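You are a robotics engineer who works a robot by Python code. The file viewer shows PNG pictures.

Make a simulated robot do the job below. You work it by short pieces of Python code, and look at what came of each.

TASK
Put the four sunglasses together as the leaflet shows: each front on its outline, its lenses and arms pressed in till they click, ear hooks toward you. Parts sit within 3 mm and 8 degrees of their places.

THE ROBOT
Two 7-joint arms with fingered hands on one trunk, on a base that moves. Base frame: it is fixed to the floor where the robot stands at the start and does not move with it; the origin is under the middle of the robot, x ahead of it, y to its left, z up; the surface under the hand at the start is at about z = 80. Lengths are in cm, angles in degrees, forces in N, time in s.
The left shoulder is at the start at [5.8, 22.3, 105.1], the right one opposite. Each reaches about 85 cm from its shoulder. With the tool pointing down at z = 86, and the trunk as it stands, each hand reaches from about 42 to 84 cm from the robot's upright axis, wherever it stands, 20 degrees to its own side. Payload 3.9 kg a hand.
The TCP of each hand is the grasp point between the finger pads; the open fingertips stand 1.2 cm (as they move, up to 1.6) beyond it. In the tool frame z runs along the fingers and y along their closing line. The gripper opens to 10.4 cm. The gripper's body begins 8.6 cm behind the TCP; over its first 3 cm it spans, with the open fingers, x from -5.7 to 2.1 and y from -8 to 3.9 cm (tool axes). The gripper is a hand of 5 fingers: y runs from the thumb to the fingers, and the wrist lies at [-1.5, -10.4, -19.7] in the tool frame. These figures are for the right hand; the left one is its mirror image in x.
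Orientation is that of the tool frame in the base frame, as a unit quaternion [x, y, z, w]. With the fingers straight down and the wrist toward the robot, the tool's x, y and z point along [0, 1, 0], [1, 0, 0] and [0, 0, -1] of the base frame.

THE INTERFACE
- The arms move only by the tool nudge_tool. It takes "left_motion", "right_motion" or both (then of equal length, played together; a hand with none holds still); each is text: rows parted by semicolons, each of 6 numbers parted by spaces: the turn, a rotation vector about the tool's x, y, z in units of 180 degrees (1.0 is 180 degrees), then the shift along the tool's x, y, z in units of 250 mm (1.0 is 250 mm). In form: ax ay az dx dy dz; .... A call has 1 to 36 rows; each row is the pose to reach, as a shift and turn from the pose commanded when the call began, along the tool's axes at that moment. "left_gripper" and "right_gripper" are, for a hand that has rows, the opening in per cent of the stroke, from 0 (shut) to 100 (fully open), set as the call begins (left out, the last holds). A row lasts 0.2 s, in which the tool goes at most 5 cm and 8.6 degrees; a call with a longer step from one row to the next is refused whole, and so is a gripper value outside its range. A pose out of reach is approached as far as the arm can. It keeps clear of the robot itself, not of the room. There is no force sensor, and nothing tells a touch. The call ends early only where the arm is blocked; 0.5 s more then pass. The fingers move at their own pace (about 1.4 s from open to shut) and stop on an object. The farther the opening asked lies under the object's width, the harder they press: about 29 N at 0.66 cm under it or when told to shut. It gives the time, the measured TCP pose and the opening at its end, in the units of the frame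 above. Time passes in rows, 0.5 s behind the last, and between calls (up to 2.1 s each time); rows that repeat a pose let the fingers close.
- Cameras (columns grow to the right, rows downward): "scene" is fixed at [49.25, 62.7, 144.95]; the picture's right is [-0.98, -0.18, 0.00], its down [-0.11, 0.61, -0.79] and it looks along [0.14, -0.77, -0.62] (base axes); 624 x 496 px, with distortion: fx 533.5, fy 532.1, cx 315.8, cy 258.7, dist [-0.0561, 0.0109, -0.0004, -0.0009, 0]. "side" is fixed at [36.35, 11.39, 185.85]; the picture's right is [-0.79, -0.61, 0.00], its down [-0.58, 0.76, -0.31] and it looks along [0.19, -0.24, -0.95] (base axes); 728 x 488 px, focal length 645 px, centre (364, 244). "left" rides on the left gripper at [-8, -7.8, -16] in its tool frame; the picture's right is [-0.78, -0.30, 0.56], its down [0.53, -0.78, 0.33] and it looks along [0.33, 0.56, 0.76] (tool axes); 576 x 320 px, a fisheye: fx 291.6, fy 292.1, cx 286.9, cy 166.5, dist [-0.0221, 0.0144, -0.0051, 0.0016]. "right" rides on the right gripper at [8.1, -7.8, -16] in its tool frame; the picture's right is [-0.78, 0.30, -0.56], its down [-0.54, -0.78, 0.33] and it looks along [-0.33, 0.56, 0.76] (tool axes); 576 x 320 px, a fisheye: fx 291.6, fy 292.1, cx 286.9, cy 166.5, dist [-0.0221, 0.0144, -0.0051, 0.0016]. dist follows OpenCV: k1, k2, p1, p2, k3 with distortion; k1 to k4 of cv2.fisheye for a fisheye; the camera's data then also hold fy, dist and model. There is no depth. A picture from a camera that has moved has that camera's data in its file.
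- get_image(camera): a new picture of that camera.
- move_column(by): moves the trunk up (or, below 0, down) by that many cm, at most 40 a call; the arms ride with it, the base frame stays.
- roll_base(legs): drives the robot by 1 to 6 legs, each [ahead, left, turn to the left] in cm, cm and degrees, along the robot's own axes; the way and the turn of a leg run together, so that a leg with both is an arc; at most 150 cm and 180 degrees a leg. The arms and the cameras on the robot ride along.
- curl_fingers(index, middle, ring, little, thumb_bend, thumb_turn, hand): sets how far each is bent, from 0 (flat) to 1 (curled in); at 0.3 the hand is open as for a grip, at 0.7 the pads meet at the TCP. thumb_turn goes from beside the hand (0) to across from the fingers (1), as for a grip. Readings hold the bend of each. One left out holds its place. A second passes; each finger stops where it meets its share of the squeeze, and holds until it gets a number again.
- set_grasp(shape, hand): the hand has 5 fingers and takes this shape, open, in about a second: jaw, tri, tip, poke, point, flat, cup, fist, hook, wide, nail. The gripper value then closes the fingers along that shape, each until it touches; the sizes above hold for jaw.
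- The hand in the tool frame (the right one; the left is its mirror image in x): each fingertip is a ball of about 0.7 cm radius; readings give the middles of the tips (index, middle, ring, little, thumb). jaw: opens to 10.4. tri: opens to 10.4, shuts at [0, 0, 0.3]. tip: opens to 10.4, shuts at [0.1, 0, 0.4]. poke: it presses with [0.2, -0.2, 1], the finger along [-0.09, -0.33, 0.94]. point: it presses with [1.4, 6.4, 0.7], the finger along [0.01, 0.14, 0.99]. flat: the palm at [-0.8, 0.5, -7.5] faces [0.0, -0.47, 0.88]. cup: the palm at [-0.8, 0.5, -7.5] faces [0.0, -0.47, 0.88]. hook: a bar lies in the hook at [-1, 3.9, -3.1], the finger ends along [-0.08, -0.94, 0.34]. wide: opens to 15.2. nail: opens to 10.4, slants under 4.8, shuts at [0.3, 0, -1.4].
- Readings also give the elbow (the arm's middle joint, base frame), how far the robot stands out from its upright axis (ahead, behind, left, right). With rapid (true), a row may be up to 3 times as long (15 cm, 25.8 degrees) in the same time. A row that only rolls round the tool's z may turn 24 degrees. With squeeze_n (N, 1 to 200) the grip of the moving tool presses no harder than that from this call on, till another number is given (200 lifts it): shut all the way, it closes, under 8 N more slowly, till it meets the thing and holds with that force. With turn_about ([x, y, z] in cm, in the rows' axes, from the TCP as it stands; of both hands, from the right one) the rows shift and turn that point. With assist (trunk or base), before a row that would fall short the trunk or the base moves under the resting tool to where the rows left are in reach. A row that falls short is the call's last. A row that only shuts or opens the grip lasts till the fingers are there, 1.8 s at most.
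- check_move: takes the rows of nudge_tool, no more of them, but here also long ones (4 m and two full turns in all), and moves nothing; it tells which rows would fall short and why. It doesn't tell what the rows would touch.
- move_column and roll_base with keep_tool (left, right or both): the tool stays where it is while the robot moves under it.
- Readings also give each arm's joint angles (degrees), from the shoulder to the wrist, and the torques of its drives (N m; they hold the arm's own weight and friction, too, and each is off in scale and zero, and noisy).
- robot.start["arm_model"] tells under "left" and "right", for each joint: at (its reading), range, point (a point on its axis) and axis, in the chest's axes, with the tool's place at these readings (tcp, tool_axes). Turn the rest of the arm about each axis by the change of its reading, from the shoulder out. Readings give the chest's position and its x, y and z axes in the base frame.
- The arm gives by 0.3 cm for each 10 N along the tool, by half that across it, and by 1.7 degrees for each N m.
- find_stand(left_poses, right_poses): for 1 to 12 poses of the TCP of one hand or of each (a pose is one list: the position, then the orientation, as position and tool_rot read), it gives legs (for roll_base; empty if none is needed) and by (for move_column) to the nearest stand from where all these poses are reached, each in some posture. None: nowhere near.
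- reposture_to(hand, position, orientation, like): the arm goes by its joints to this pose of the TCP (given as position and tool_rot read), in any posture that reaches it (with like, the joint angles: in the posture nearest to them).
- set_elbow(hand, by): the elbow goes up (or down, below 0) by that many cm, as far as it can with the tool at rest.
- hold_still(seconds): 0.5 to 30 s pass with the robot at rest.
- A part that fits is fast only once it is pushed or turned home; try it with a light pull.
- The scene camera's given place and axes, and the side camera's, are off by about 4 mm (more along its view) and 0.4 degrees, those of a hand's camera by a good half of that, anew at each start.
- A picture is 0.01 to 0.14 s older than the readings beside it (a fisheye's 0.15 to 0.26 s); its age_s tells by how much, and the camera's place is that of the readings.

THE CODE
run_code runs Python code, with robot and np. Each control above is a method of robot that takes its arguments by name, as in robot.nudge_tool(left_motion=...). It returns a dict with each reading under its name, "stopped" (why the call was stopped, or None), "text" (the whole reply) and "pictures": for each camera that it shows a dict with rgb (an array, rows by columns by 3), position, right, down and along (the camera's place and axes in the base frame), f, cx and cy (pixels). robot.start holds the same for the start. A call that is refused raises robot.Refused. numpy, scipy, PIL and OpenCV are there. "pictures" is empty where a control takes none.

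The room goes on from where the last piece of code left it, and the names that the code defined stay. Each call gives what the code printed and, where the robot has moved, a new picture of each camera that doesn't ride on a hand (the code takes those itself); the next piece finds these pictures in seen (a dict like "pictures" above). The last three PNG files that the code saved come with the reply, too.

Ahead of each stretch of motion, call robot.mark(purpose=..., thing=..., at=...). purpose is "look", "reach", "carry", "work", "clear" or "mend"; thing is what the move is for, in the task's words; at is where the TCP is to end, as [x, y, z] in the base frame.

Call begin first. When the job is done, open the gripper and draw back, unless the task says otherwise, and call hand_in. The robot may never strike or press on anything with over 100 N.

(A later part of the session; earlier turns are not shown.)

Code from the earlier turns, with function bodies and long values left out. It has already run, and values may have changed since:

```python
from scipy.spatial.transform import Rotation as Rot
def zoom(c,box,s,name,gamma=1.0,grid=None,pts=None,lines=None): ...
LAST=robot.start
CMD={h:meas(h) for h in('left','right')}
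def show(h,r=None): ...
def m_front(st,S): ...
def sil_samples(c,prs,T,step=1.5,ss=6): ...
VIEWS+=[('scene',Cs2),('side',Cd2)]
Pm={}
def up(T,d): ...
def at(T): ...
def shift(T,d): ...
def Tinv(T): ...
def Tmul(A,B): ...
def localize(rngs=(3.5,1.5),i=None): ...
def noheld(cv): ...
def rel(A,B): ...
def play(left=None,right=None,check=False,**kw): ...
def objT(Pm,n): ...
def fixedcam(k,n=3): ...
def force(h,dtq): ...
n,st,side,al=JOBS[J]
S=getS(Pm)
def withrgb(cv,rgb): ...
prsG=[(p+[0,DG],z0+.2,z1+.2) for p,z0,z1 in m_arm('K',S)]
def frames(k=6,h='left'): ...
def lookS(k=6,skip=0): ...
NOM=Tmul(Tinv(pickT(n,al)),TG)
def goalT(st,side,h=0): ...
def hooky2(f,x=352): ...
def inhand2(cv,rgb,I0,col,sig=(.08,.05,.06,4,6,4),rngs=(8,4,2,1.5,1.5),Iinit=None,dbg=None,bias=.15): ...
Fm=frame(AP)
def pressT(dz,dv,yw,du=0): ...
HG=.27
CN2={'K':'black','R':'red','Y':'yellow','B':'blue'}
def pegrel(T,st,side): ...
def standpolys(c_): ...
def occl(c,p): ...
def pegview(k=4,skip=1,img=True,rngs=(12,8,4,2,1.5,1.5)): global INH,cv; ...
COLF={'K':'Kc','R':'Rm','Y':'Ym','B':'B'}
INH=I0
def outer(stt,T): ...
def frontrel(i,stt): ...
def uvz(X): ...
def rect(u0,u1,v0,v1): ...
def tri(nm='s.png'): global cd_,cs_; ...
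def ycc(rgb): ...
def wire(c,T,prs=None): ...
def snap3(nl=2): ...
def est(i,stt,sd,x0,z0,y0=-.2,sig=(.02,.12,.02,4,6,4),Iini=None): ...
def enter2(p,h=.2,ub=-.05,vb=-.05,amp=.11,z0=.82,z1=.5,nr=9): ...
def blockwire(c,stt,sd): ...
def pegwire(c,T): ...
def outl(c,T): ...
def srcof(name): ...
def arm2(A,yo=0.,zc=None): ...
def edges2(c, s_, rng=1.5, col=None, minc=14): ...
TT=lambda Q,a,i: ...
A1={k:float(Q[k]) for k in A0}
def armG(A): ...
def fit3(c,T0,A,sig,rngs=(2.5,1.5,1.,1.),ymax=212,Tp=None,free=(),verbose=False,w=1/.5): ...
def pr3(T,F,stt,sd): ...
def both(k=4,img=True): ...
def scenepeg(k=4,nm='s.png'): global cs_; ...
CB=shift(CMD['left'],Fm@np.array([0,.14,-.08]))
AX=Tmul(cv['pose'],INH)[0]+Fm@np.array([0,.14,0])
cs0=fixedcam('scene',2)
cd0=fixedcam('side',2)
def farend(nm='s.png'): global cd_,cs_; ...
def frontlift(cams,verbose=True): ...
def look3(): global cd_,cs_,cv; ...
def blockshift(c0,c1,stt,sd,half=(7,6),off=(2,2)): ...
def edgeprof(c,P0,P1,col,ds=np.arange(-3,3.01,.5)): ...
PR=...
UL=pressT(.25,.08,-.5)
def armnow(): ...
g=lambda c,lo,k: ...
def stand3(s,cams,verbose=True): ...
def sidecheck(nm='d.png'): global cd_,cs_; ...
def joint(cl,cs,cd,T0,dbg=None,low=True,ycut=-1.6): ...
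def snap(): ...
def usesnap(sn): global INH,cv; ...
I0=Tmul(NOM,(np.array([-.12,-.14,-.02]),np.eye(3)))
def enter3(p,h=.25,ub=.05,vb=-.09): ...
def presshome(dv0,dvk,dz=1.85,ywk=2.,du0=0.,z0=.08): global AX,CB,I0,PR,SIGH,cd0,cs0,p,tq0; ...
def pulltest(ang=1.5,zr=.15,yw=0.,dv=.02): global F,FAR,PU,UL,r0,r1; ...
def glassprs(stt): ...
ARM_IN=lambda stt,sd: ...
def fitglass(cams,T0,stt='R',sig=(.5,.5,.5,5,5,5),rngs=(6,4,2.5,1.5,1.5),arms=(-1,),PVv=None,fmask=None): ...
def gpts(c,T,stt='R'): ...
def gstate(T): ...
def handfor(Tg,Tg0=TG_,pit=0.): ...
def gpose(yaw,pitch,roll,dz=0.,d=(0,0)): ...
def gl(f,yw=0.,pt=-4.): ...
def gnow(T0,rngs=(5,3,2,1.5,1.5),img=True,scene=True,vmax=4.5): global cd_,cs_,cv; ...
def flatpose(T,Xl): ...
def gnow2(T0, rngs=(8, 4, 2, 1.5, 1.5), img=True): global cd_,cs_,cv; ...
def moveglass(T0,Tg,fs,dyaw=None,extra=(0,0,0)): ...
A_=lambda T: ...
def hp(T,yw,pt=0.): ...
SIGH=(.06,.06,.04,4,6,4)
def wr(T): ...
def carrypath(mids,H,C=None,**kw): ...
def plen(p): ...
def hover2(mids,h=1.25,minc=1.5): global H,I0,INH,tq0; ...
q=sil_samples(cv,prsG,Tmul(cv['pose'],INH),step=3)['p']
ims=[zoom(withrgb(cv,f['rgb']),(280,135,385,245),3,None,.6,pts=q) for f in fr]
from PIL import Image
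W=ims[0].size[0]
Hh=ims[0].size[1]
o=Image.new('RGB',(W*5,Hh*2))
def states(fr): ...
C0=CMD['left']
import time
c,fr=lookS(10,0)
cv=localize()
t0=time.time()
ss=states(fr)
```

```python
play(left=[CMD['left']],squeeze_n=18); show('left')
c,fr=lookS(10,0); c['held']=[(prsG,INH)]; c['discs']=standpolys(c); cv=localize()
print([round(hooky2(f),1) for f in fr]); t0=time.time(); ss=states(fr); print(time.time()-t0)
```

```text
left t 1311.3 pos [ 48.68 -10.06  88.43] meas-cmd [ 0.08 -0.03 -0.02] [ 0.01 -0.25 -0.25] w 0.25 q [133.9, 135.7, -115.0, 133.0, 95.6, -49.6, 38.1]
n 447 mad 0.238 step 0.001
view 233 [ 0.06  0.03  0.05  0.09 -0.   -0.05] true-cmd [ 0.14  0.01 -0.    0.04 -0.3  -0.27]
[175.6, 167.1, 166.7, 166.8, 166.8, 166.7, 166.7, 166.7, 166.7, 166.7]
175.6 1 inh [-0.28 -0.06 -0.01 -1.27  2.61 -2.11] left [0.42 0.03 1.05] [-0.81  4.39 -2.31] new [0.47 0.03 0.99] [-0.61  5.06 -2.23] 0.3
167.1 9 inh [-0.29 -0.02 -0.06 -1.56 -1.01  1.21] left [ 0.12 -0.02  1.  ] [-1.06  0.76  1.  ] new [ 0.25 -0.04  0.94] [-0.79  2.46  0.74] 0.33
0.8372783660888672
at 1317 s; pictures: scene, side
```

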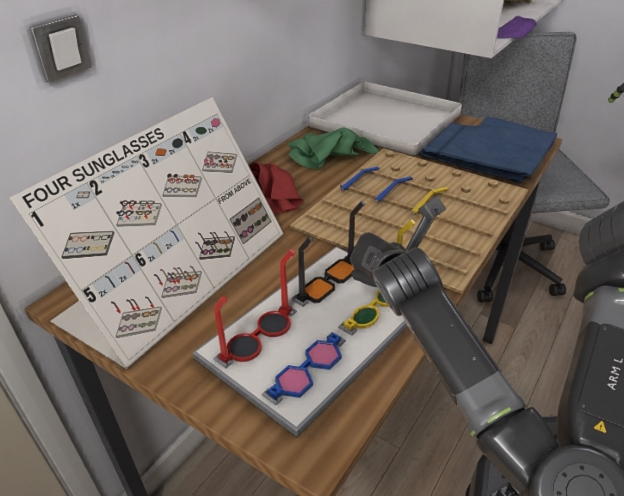

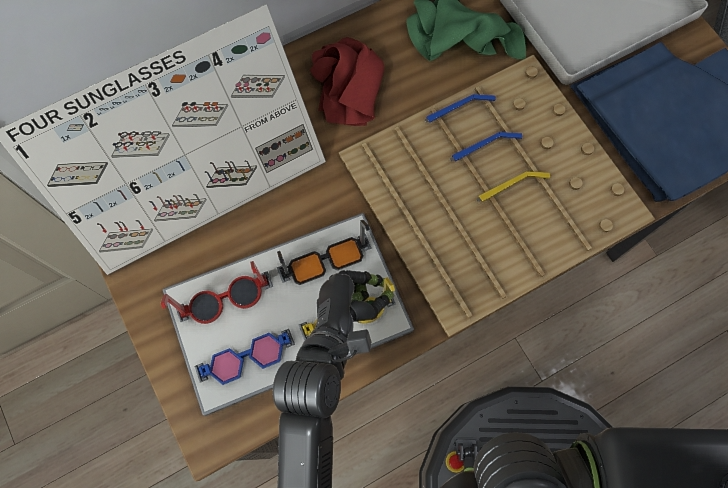

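```python
INH=ss[-1][2]; sn=snap(); Tj=joint(*sn,dbg='s.png',low=False); print('front',frontrel(len(VIEWS)-1,st))
zoom(sn[0],(270,135,385,280),8,'l.png',.6,pts=np.r_[sil_samples(cv,prsG,sn[3],step=2.5)['p'],sil_samples(cv,m_front(st,S),objT(Pm,'F'+st),step=2.5)['p']]);
```

```text
hook [169.8 169.8 169.8] left only [0.21 0.02 1.01] [-0.79  2.27 -0.05]
joint [ 0.29 -0.    0.95] [-0.7   3.19  0.  ] {'lx': 0.01, 'ly': -0.02, 'lz': 0.06, 'sx': -0.01, 'sy': 0.05, 'dx': -0.02, 'dy': 0.01, 'bs': -0.03, 'bd': -0.14, 'bl': 0.07} [157, 172, 51] [0.28, 0.13, 0.09]
front [ 0.02  0.06 -0.  ]
at 1326 s; pictures: s.png, l.png
```

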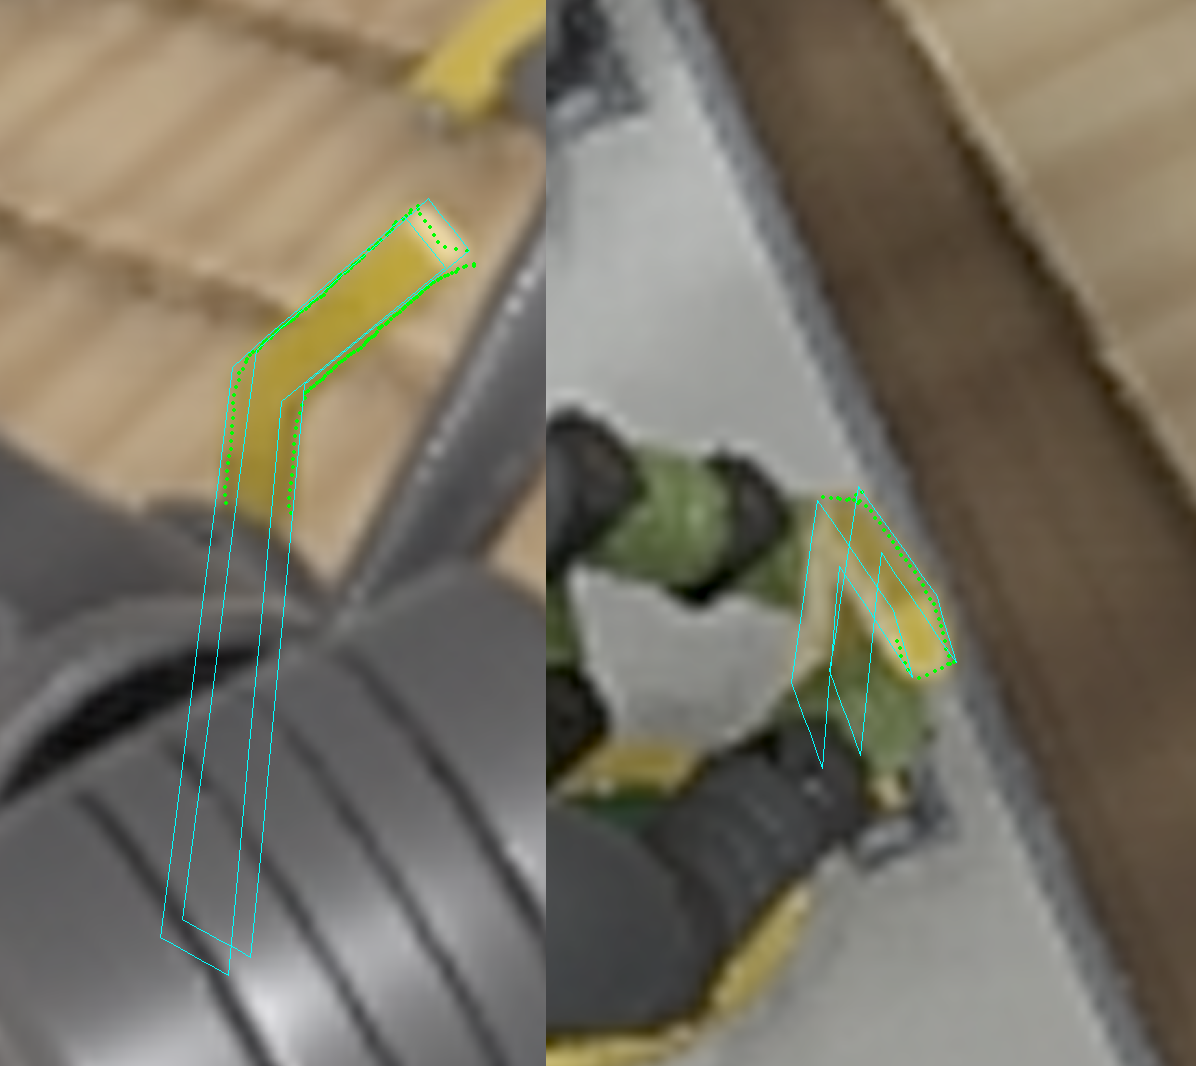

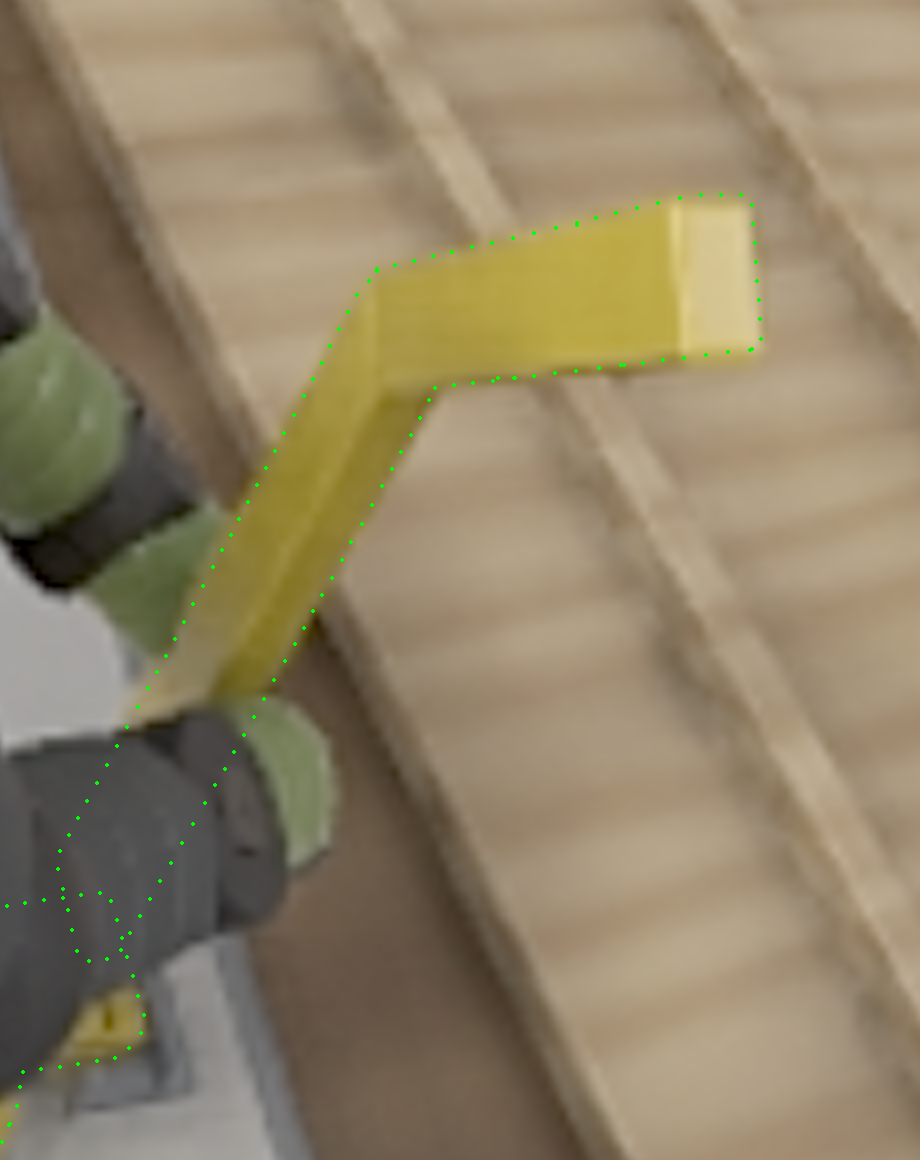

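```python
def enter4(ub,vb,h=.25,zb=0.):
    global INH
    ref=hooky2(sn[0]); p=pegrel(sn[3],st,side)
    for k in range(8):
        fa,fb=frames(2); a,b=hooky2(fa),hooky2(fb)
        if abs(a-b)<.3: break
    if abs(b-ref)>.5:
        I=inhand2(cv,(fa['rgb']*.5+fb['rgb']*.5),(I0[0],INH[1]),COLF[st],sig=SIGH,rngs=(12,8,4,2,1.5,1.5)); p=pegrel(Tmul(cv['pose'],I),st,side)
    du,dv=ub-p[0],vb-p[1]; z=p[2]-zb; print('hook',round(ref,1),round(b,1),k,'peg',p,'shift',round(du,2),round(dv,2))
    robot.mark(purpose='work',thing=CN2[st]+' arm',at=at(up(CMD['left'],HG-z))); C0=CMD['left']; zs=min(z,.86)
    seq=[(du*.9,dv*.9,(z+zs)/2),(du*1.1,dv*1.1,zs),(du,dv,zs-.08)]+[(du,dv,zs+(h-zs)*f) for f in(.35,.6,.85,1,1)]
    play(left=[shift(C0,Fm@np.array([x,y,z_-z])) for x,y,z_ in seq]); show('left')
INH=Tmul(Tinv(cv['pose']),sn[3]); tq0=np.array(LAST['left_joint torques']); enter4(-.03,.01,h=.3); p=pegview(3)
```

```text
hook 169.8 167.4 3 peg [ 0.17 -0.08  1.04] shift -0.2 0.09
left t 1334.0 pos [48.38 -9.99 88.2 ] meas-cmd [-0.09 -0.14  0.49] [-0.47 -0.36 -0.14] w 0.11 q [133.6, 136.7, -115.7, 133.2, 95.8, -48.8, 36.9]
n 427 mad 0.233 step 0.0
view 234 [ 0.04  0.07 -0.02  0.11  0.03 -0.06] true-cmd [-0.04 -0.02  0.45 -0.37 -0.42 -0.23]
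hook [173.8, 174.5, 174.6] inh [-0.28 -0.23 -0.09  0.98  1.67 -2.39] PEG u,v / shoulder z [0.13 0.11 0.94] tilt [ 1.16  3.39 -2.95] F [ 1.4 -2.9 10.9]
at 1336 s; pictures: scene, side, l.png
```

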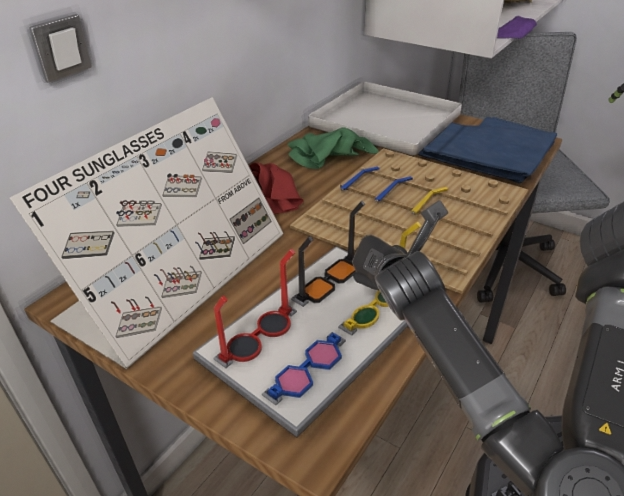

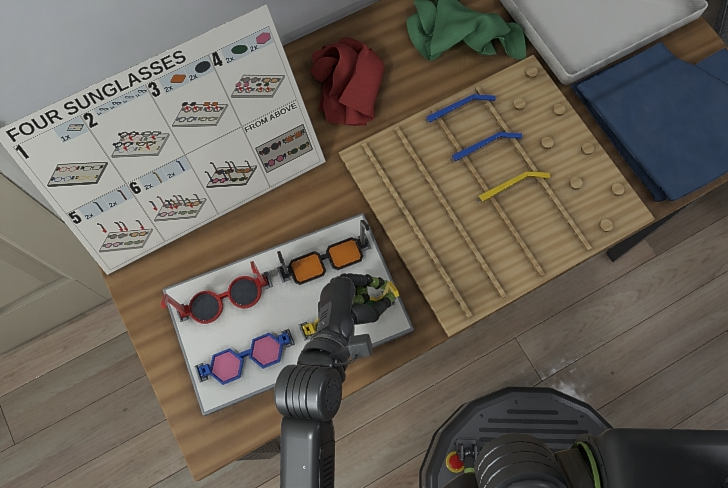

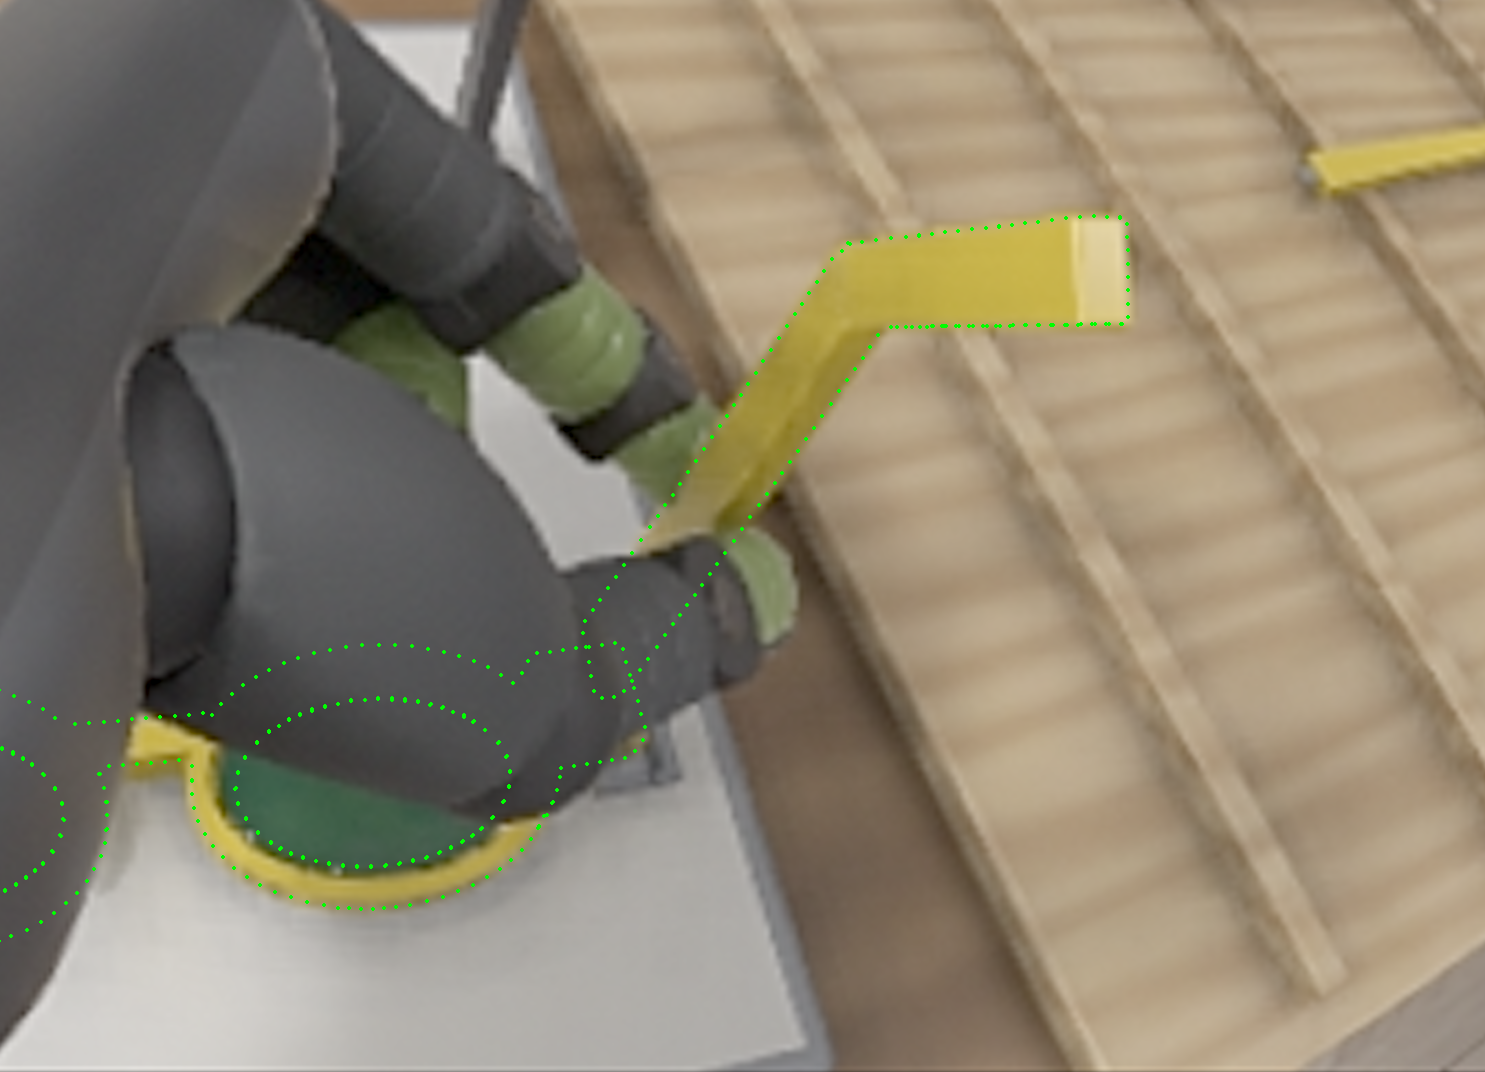

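```python
robot.mark(purpose='mend',thing=CN2[st]+' arm',at=at(up(CMD['left'],.9)))
C0=CMD['left']; play(left=[shift(C0,Fm@np.array([0,0,.92])*f) for f in(.4,.8,1,1)],squeeze_n=15); show('left')
c,fr=lookS(8,0); c['held']=[(prsG,INH)]; c['discs']=standpolys(c); cv=localize()
print([round(hooky2(f),1) for f in fr]); ss=states(fr); print(force('left',np.array(LAST['left_joint torques'])-tq0), np.round((c['tips'][[0,4]]-NOM[0])@NOM[1],2).tolist())
```

```text
left t 1338.2 pos [48.46 -9.93 88.64] meas-cmd [-0.01 -0.08  0.01] [ 0.01 -0.25 -0.25] w 0.0 q [133.1, 135.9, -114.3, 133.5, 95.9, -49.4, 38.3]
n 439 mad 0.242 step 0.001
view 235 [-0.04  0.03 -0.04  0.09  0.03 -0.09] true-cmd [ 0.03 -0.07 -0.04  0.04 -0.28 -0.27]
[184.2, 184.6, 179.1, 179.1, 179.1, 179.0, 168.3, 165.2]
184.2 2 inh [-0.4  -0.01 -0.03 -0.92  3.33 -3.92] left [0.2  0.01 1.15] [-0.49  5.11 -4.1 ] new [ 0.38 -0.08  1.2 ] [-0.65  6.97 -4.91] 0.35
179.1 4 inh [-0.41 -0.03 -0.03 -0.61  2.53 -2.2 ] left [0.04 0.04 1.16] [-0.16  4.31 -2.39] new [ 0.13 -0.08  1.24] [-0.9   5.66 -2.85] 0.3
168.3 1 inh [-0.36 -0.07 -0.12 -1.49 -1.    1.01] left [-0.19 -0.11  1.2 ] [-1.    0.77  0.82] new [-0.22 -0.11  1.13] [-0.89  1.77  1.21] 0.28
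165.2 1 inh [-0.36 -0.06 -0.13 -1.5  -1.96  2.12] left [-0.29 -0.12  1.19] [-0.99 -0.19  1.92] new [-0.38 -0.03  1.17] [-0.68  1.31  2.39] 0.32
[-0.4  0.2  0.2] [[0.61, 0.0, -0.17], [-1.27, 0.04, -0.02]]
at 1343 s; pictures: scene, side
```

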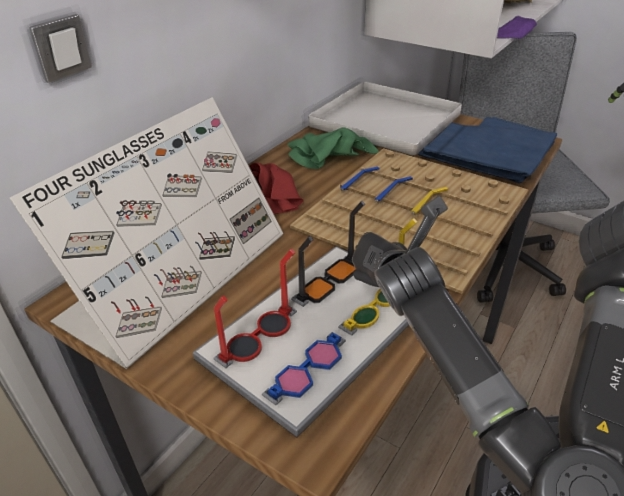

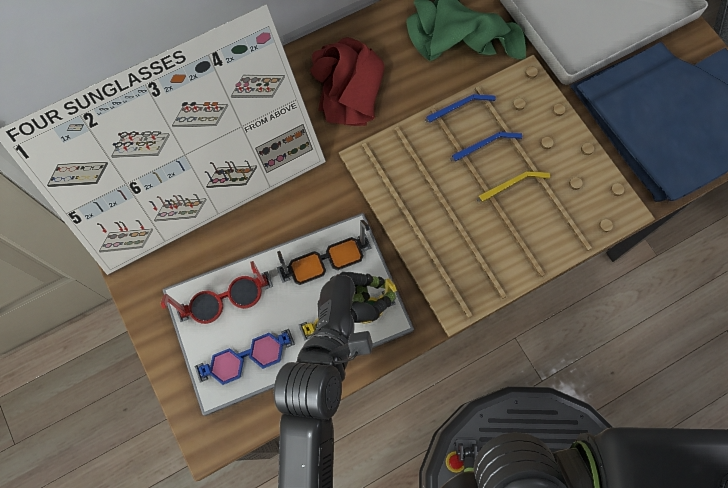

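```python
def enter5(ub,vb,ztop=.94,depth=.3,dmax=.3):
    global INH
    a=hooky2(frames(1)[0])
    for k in range(14):
        fb=frames(1)[0]; b=hooky2(fb)
        if abs(a-b)<.4:
            I=inhand2(cv,fb['rgb'],(I0[0],INH[1]),COLF[st],sig=SIGH,rngs=(14,7,3,1.5,1.5)); p=pegrel(Tmul(cv['pose'],I),st,side)
            if abs(ub-p[0])<dmax: break
        a=b
    else: print('no calm state'); return None
    du,dv=ub-p[0],vb-p[1]; z=p[2]; zs=min(z,ztop+.12); h=ztop-depth
    robot.mark(purpose='work',thing=CN2[st]+' arm',at=at(up(CMD['left'],HG-z))); C0=CMD['left']
    seq=[(du*1.1,dv*1.1,(z+zs)/2),(du,dv,zs-.04),(du,dv,ztop-depth*.5),(du,dv,h)]
    play(left=[shift(C0,Fm@np.array([x,y,z_-z])) for x,y,z_ in seq]); INH=I
    print('hook',round(b,1),k,'peg',p,'shift',round(du,2),round(dv,2)); show('left'); return True
I0=Tmul(NOM,(np.array([-.34,-.04,-.06]),Rot.from_rotvec(np.radians([-.3,-1.5,0])).as_matrix())); INH=ss[1][2]; tq0=np.array(LAST['left_joint torques'])
if enter5(-.03,-.04): p=pegview(3)
```

```text
hook 168.7 0 peg [-0.13 -0.13  1.17] shift 0.1 0.09
left t 1346.8 pos [48.68 -9.83 88.09] meas-cmd [ 0.08 -0.01 -0.01] [ 0.01 -0.25 -0.25] w 0.08 q [133.0, 136.0, -115.4, 133.0, 95.8, -48.7, 37.2]
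n 438 mad 0.25 step 0.001
view 236 [-0.01 -0.05 -0.03  0.08  0.03 -0.11] true-cmd [ 0.04 -0.07 -0.05  0.06 -0.27 -0.29]
hook [168.0, 168.0, 168.0] inh [-0.35 -0.04 -0.12 -1.78 -0.73  1.09] PEG u,v / shoulder z [-0.07 -0.04  0.62] tilt [-1.27  1.05  0.91] F [-0.6  2.  -0.2]
at 1349 s; pictures: scene, side, l.png
```

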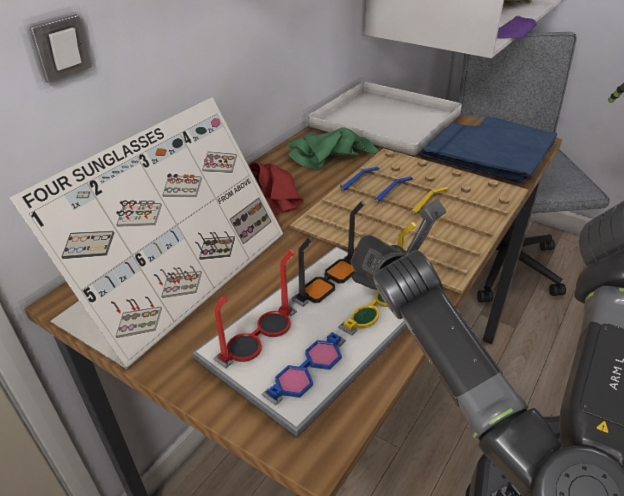

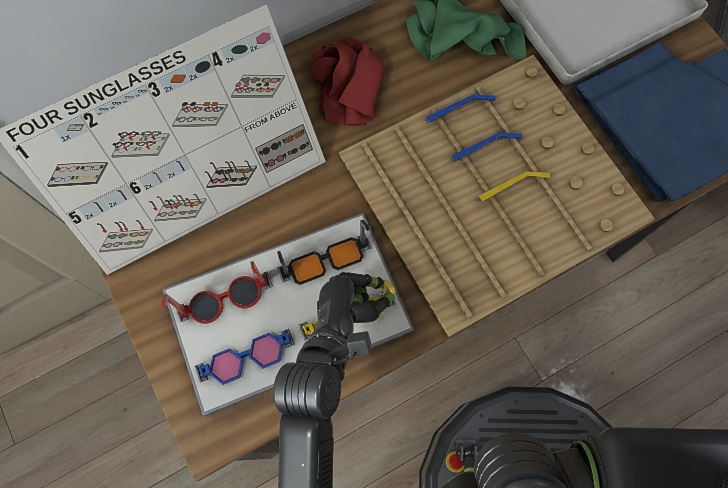

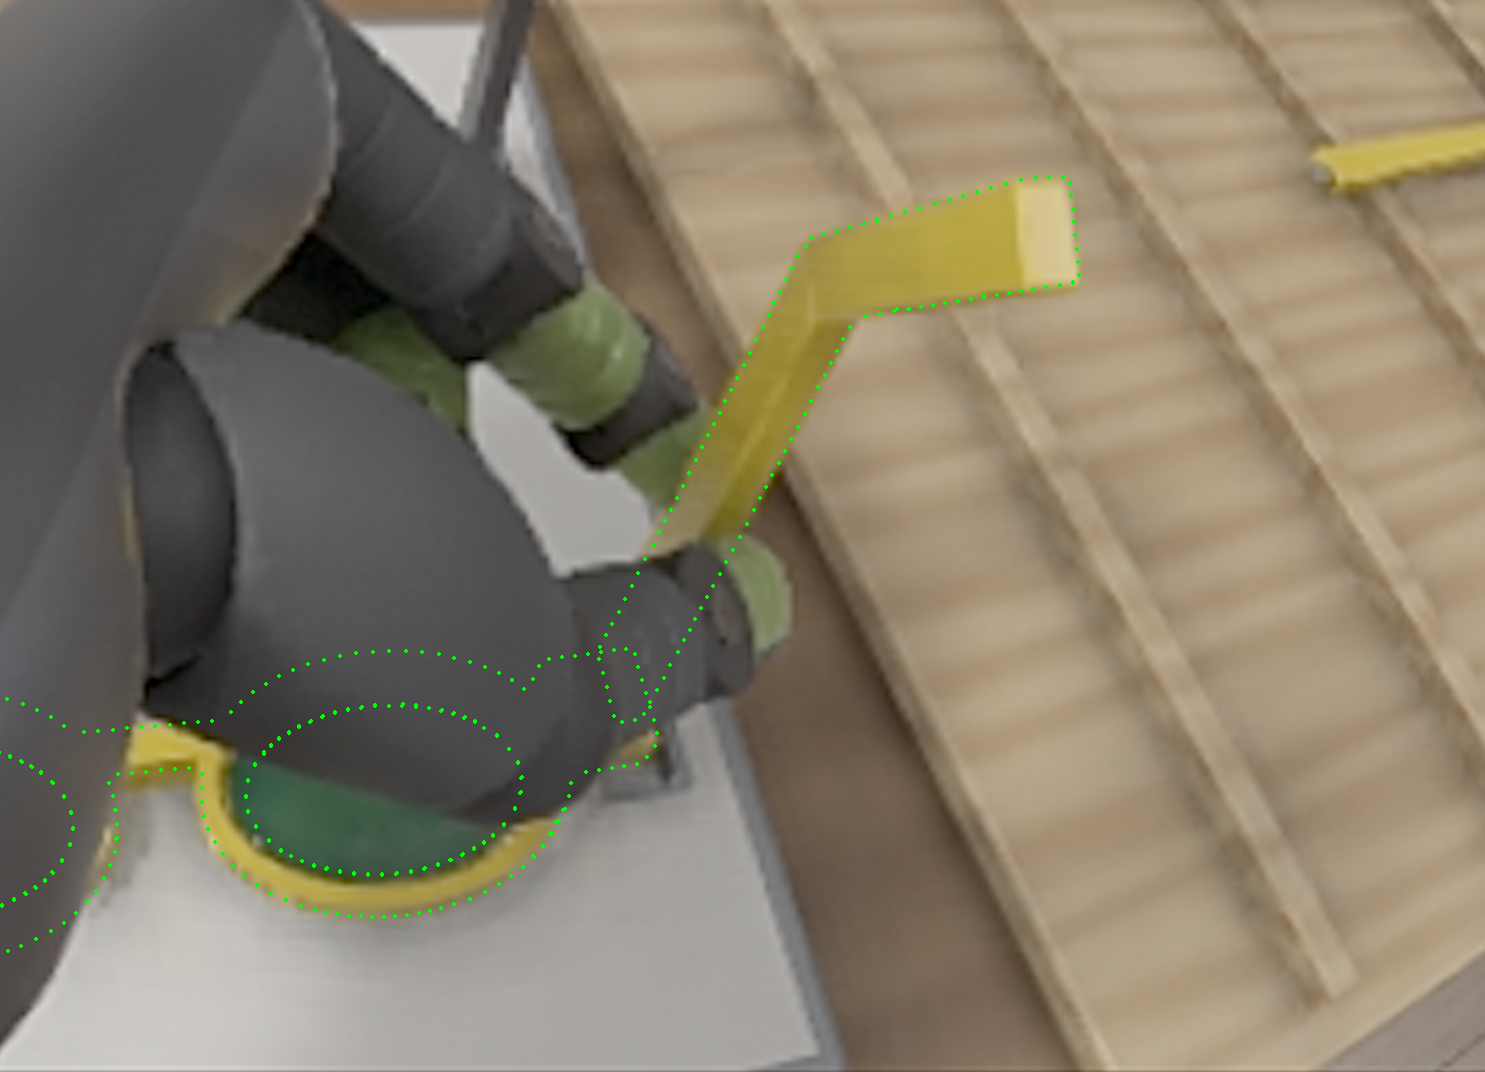

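```python
def press2(z0,dz,dv0,dvk,du0=0.,duk=0.,ywk=2.,zr=.12):
    global CB,AX,tq0,cs0,cd0,PR,I0,SIGH,p,UL,INH,cv,PF
    CB=shift(CMD['left'],Fm@np.array([du0,dv0,-z0])); AX=Tmul(cv['pose'],INH)[0]+Fm@np.array([du0,dv0,0]); tq0=np.array(LAST['left_joint torques'])
    cs0=fixedcam('scene',2); cd0=fixedcam('side',2)
    robot.mark(purpose='work',thing=CN2[st]+' arm',at=at(up(CB,-.3)))
    PR=[(f*dz,dvk*f,ywk*f*dz,duk*f) for f in (0,.15,.35,.55,.75,.9,1,1)]
    play(left=[pressT(*x) for x in PR],squeeze_n=29); show('left'); Fz=force('left',np.array(LAST['left_joint torques'])-tq0); print('press force',Fz)
    PF=frames(1)[0]
    UL=pressT(zr,.02,0); play(left=[pressT(*x) for x in PR[-4:0:-1]]+[UL],squeeze_n=14); show('left')
    y=rel(INH,NOM)[1]; x=rel(INH,NOM)[0]; I0=Tmul(NOM,(np.array([x,y-.2,-.08]),np.eye(3))); SIGH=(.08,.2,.08,4,6,4); p=pegview(3); farend()
    print('tips',np.round((np.array(LAST['left_fingertips'])[[0,4]]-INH[0])@INH[1],2).tolist())
press2(.25,1.4,-.08,.33,-.06,.15)
```

```text
left t 1355.5 pos [48.66 -9.77 87.29] meas-cmd [-0.13 -0.14  0.84] [-0.98 -0.48 -0.37] w 0.01 q [125.6, 135.4, -115.3, 133.6, 95.7, -39.8, 37.7]
press force [  0.1 -10.   20. ]
left t 1357.8 pos [48.39 -9.89 87.69] meas-cmd [-0.13 -0.05 -0.04] [-0.07 -0.24  0.28] w 0.02 q [125.2, 134.0, -113.7, 133.5, 97.6, -41.8, 36.9]
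n 415 mad 0.221 step 0.001
view 237 [ 0.06 -0.02 -0.03  0.12  0.01 -0.15] true-cmd [ 0.01 -0.04 -0.11  0.1  -0.25  0.14]
hook [169.6, 168.6, 167.4] inh [-0.26 -0.12 -0.42 -3.17  1.19  0.49] PEG u,v / shoulder z [-0.06 -0.52  0.28] tilt [-2.65  2.55  0.37] F [ 1.9 -6.3  0.2]
tips [[0.87, 0.1, 0.28], [-0.86, -0.05, 0.29]]
at 1364 s; pictures: scene, side, l.png, s.png
```

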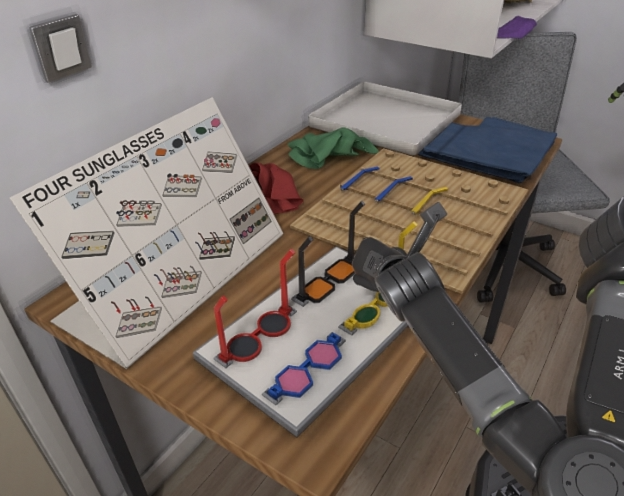

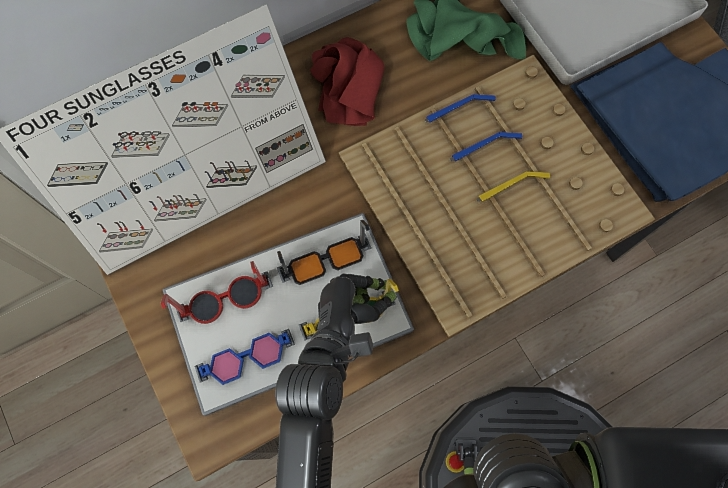

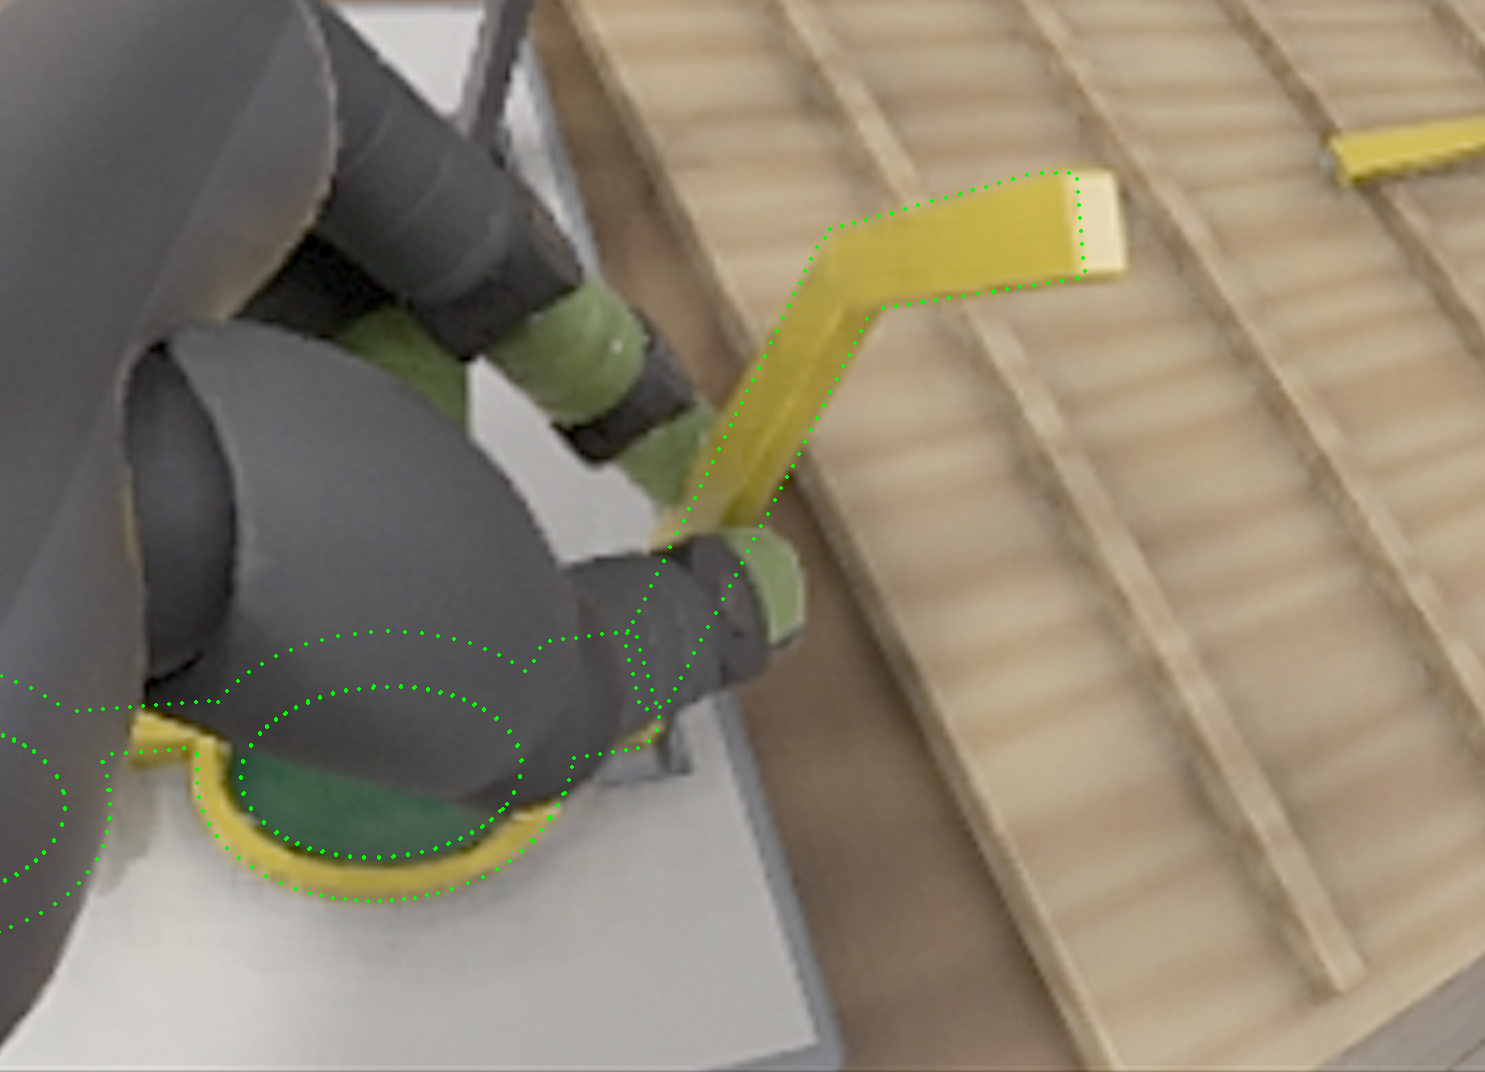

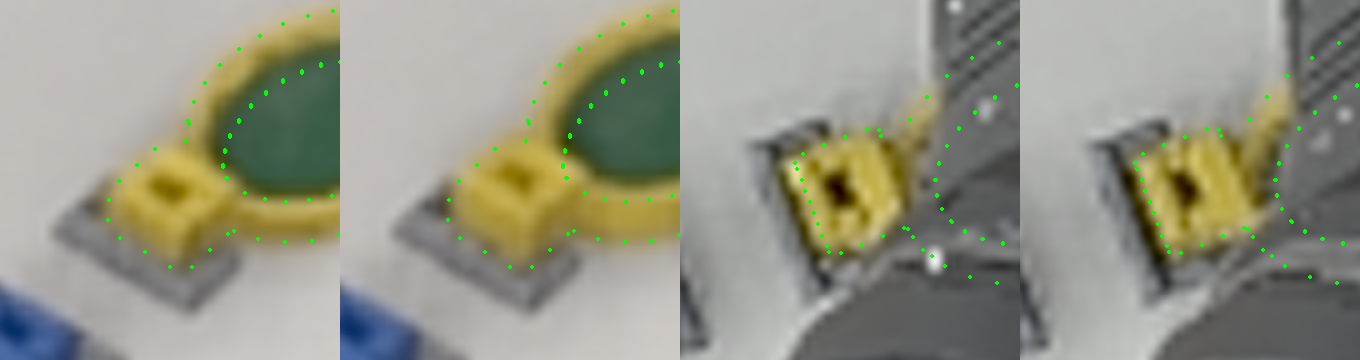

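```python
def refit(rgb=None,pitch=(0,2,4),y0=None,show_=True):
    rgb=cv['rgb'] if rgb is None else rgb; cl=noheld(withrgb(cv,rgb)); best=None
    for a in pitch:
        I_=(I0[0],NOM[1]@Rot.from_rotvec(np.radians([a,1,0])).as_matrix())
        I=inhand2(cv,rgb,I_,COLF[st],sig=SIGH,rngs=(10,6,3,2,1.5,1.5)); T=Tmul(cv['pose'],I); T3,s_,r=fit3(cl,T,A1,(.1,.1,.06,6,8,6))
        sc=float(np.mean(np.minimum(abs(r),1.5))); print(a,'inh',rel(I,NOM),pegrel(T,st,side),rel(T,goalT(st,side))[3:],'new',pr3(T3,objT(Pm,'F'+st),st,side),rel(T3,goalT(st,side))[3:],round(sc,2),len(r))
        if best is None or sc<best[0]: best=(sc,I)
    T=Tmul(cv['pose'],best[1])
    if show_: zoom(cl,(170,125,440,320),5.5,'l.png',.6,pts=np.r_[sil_samples(cv,prsG,T,step=2.5)['p'],sil_samples(cv,m_front(st,S),objT(Pm,'F'+st),step=2.5)['p']])
    return best[1]
INH=refit(); print('tips',np.round((np.array(LAST['left_fingertips'])[[0,4]]-INH[0])@INH[1],2).tolist())
print(srcof('fitglass')); print(srcof('fitobj'))
zoom(withrgb(cv,PF['rgb']),(170,125,440,320),4,'p.png',.6);
```

```text
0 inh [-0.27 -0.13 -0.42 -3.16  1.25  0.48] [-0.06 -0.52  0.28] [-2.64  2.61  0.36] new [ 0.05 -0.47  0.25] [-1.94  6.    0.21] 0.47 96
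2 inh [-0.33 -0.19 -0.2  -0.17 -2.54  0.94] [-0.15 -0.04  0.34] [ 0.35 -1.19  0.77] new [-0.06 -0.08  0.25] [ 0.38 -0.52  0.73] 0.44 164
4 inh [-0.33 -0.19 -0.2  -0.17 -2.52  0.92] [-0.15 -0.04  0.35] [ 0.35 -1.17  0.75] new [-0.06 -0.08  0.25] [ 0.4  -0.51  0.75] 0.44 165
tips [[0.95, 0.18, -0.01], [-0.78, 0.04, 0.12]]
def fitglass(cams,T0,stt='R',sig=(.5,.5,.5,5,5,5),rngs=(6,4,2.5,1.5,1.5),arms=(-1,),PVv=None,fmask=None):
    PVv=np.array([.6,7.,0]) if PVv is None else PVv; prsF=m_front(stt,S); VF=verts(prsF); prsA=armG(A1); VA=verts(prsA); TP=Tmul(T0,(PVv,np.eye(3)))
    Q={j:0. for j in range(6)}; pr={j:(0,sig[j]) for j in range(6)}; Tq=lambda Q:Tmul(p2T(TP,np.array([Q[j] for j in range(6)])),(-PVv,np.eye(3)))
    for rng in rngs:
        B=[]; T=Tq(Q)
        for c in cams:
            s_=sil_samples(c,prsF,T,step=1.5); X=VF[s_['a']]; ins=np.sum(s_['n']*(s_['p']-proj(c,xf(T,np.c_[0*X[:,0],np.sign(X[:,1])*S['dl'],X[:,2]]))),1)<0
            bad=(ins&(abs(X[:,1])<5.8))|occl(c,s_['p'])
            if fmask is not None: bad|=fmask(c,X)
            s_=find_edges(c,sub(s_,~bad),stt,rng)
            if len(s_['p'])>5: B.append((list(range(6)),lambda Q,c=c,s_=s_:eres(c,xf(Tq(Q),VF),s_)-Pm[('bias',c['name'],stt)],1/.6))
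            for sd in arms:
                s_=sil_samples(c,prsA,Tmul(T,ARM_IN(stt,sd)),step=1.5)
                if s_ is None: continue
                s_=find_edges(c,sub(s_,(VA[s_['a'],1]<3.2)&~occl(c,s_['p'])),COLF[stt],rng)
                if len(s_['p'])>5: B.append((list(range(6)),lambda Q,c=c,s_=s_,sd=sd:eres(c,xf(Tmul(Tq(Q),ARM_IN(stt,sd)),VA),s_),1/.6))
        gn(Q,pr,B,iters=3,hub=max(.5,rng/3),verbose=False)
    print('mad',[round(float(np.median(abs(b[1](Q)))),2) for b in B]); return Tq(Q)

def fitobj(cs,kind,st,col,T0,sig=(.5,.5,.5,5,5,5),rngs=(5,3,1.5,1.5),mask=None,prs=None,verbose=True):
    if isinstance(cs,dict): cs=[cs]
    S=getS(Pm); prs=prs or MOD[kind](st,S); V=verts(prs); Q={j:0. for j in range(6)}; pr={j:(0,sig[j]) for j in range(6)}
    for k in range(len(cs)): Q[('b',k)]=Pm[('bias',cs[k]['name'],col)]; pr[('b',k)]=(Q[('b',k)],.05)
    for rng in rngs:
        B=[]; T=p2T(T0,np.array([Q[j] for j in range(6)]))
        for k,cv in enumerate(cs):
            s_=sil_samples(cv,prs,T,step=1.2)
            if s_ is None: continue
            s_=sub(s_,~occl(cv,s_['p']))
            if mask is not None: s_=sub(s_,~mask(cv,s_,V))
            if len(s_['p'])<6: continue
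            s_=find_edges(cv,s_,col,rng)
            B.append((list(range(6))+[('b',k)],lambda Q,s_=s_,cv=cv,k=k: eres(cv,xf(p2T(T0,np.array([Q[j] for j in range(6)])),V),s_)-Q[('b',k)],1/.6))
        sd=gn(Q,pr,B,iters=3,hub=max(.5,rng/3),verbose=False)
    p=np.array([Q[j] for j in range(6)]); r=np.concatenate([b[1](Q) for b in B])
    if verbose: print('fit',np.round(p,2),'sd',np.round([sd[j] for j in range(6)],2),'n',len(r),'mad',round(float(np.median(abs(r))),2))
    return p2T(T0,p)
at 1364 s; pictures: l.png, p.png
```

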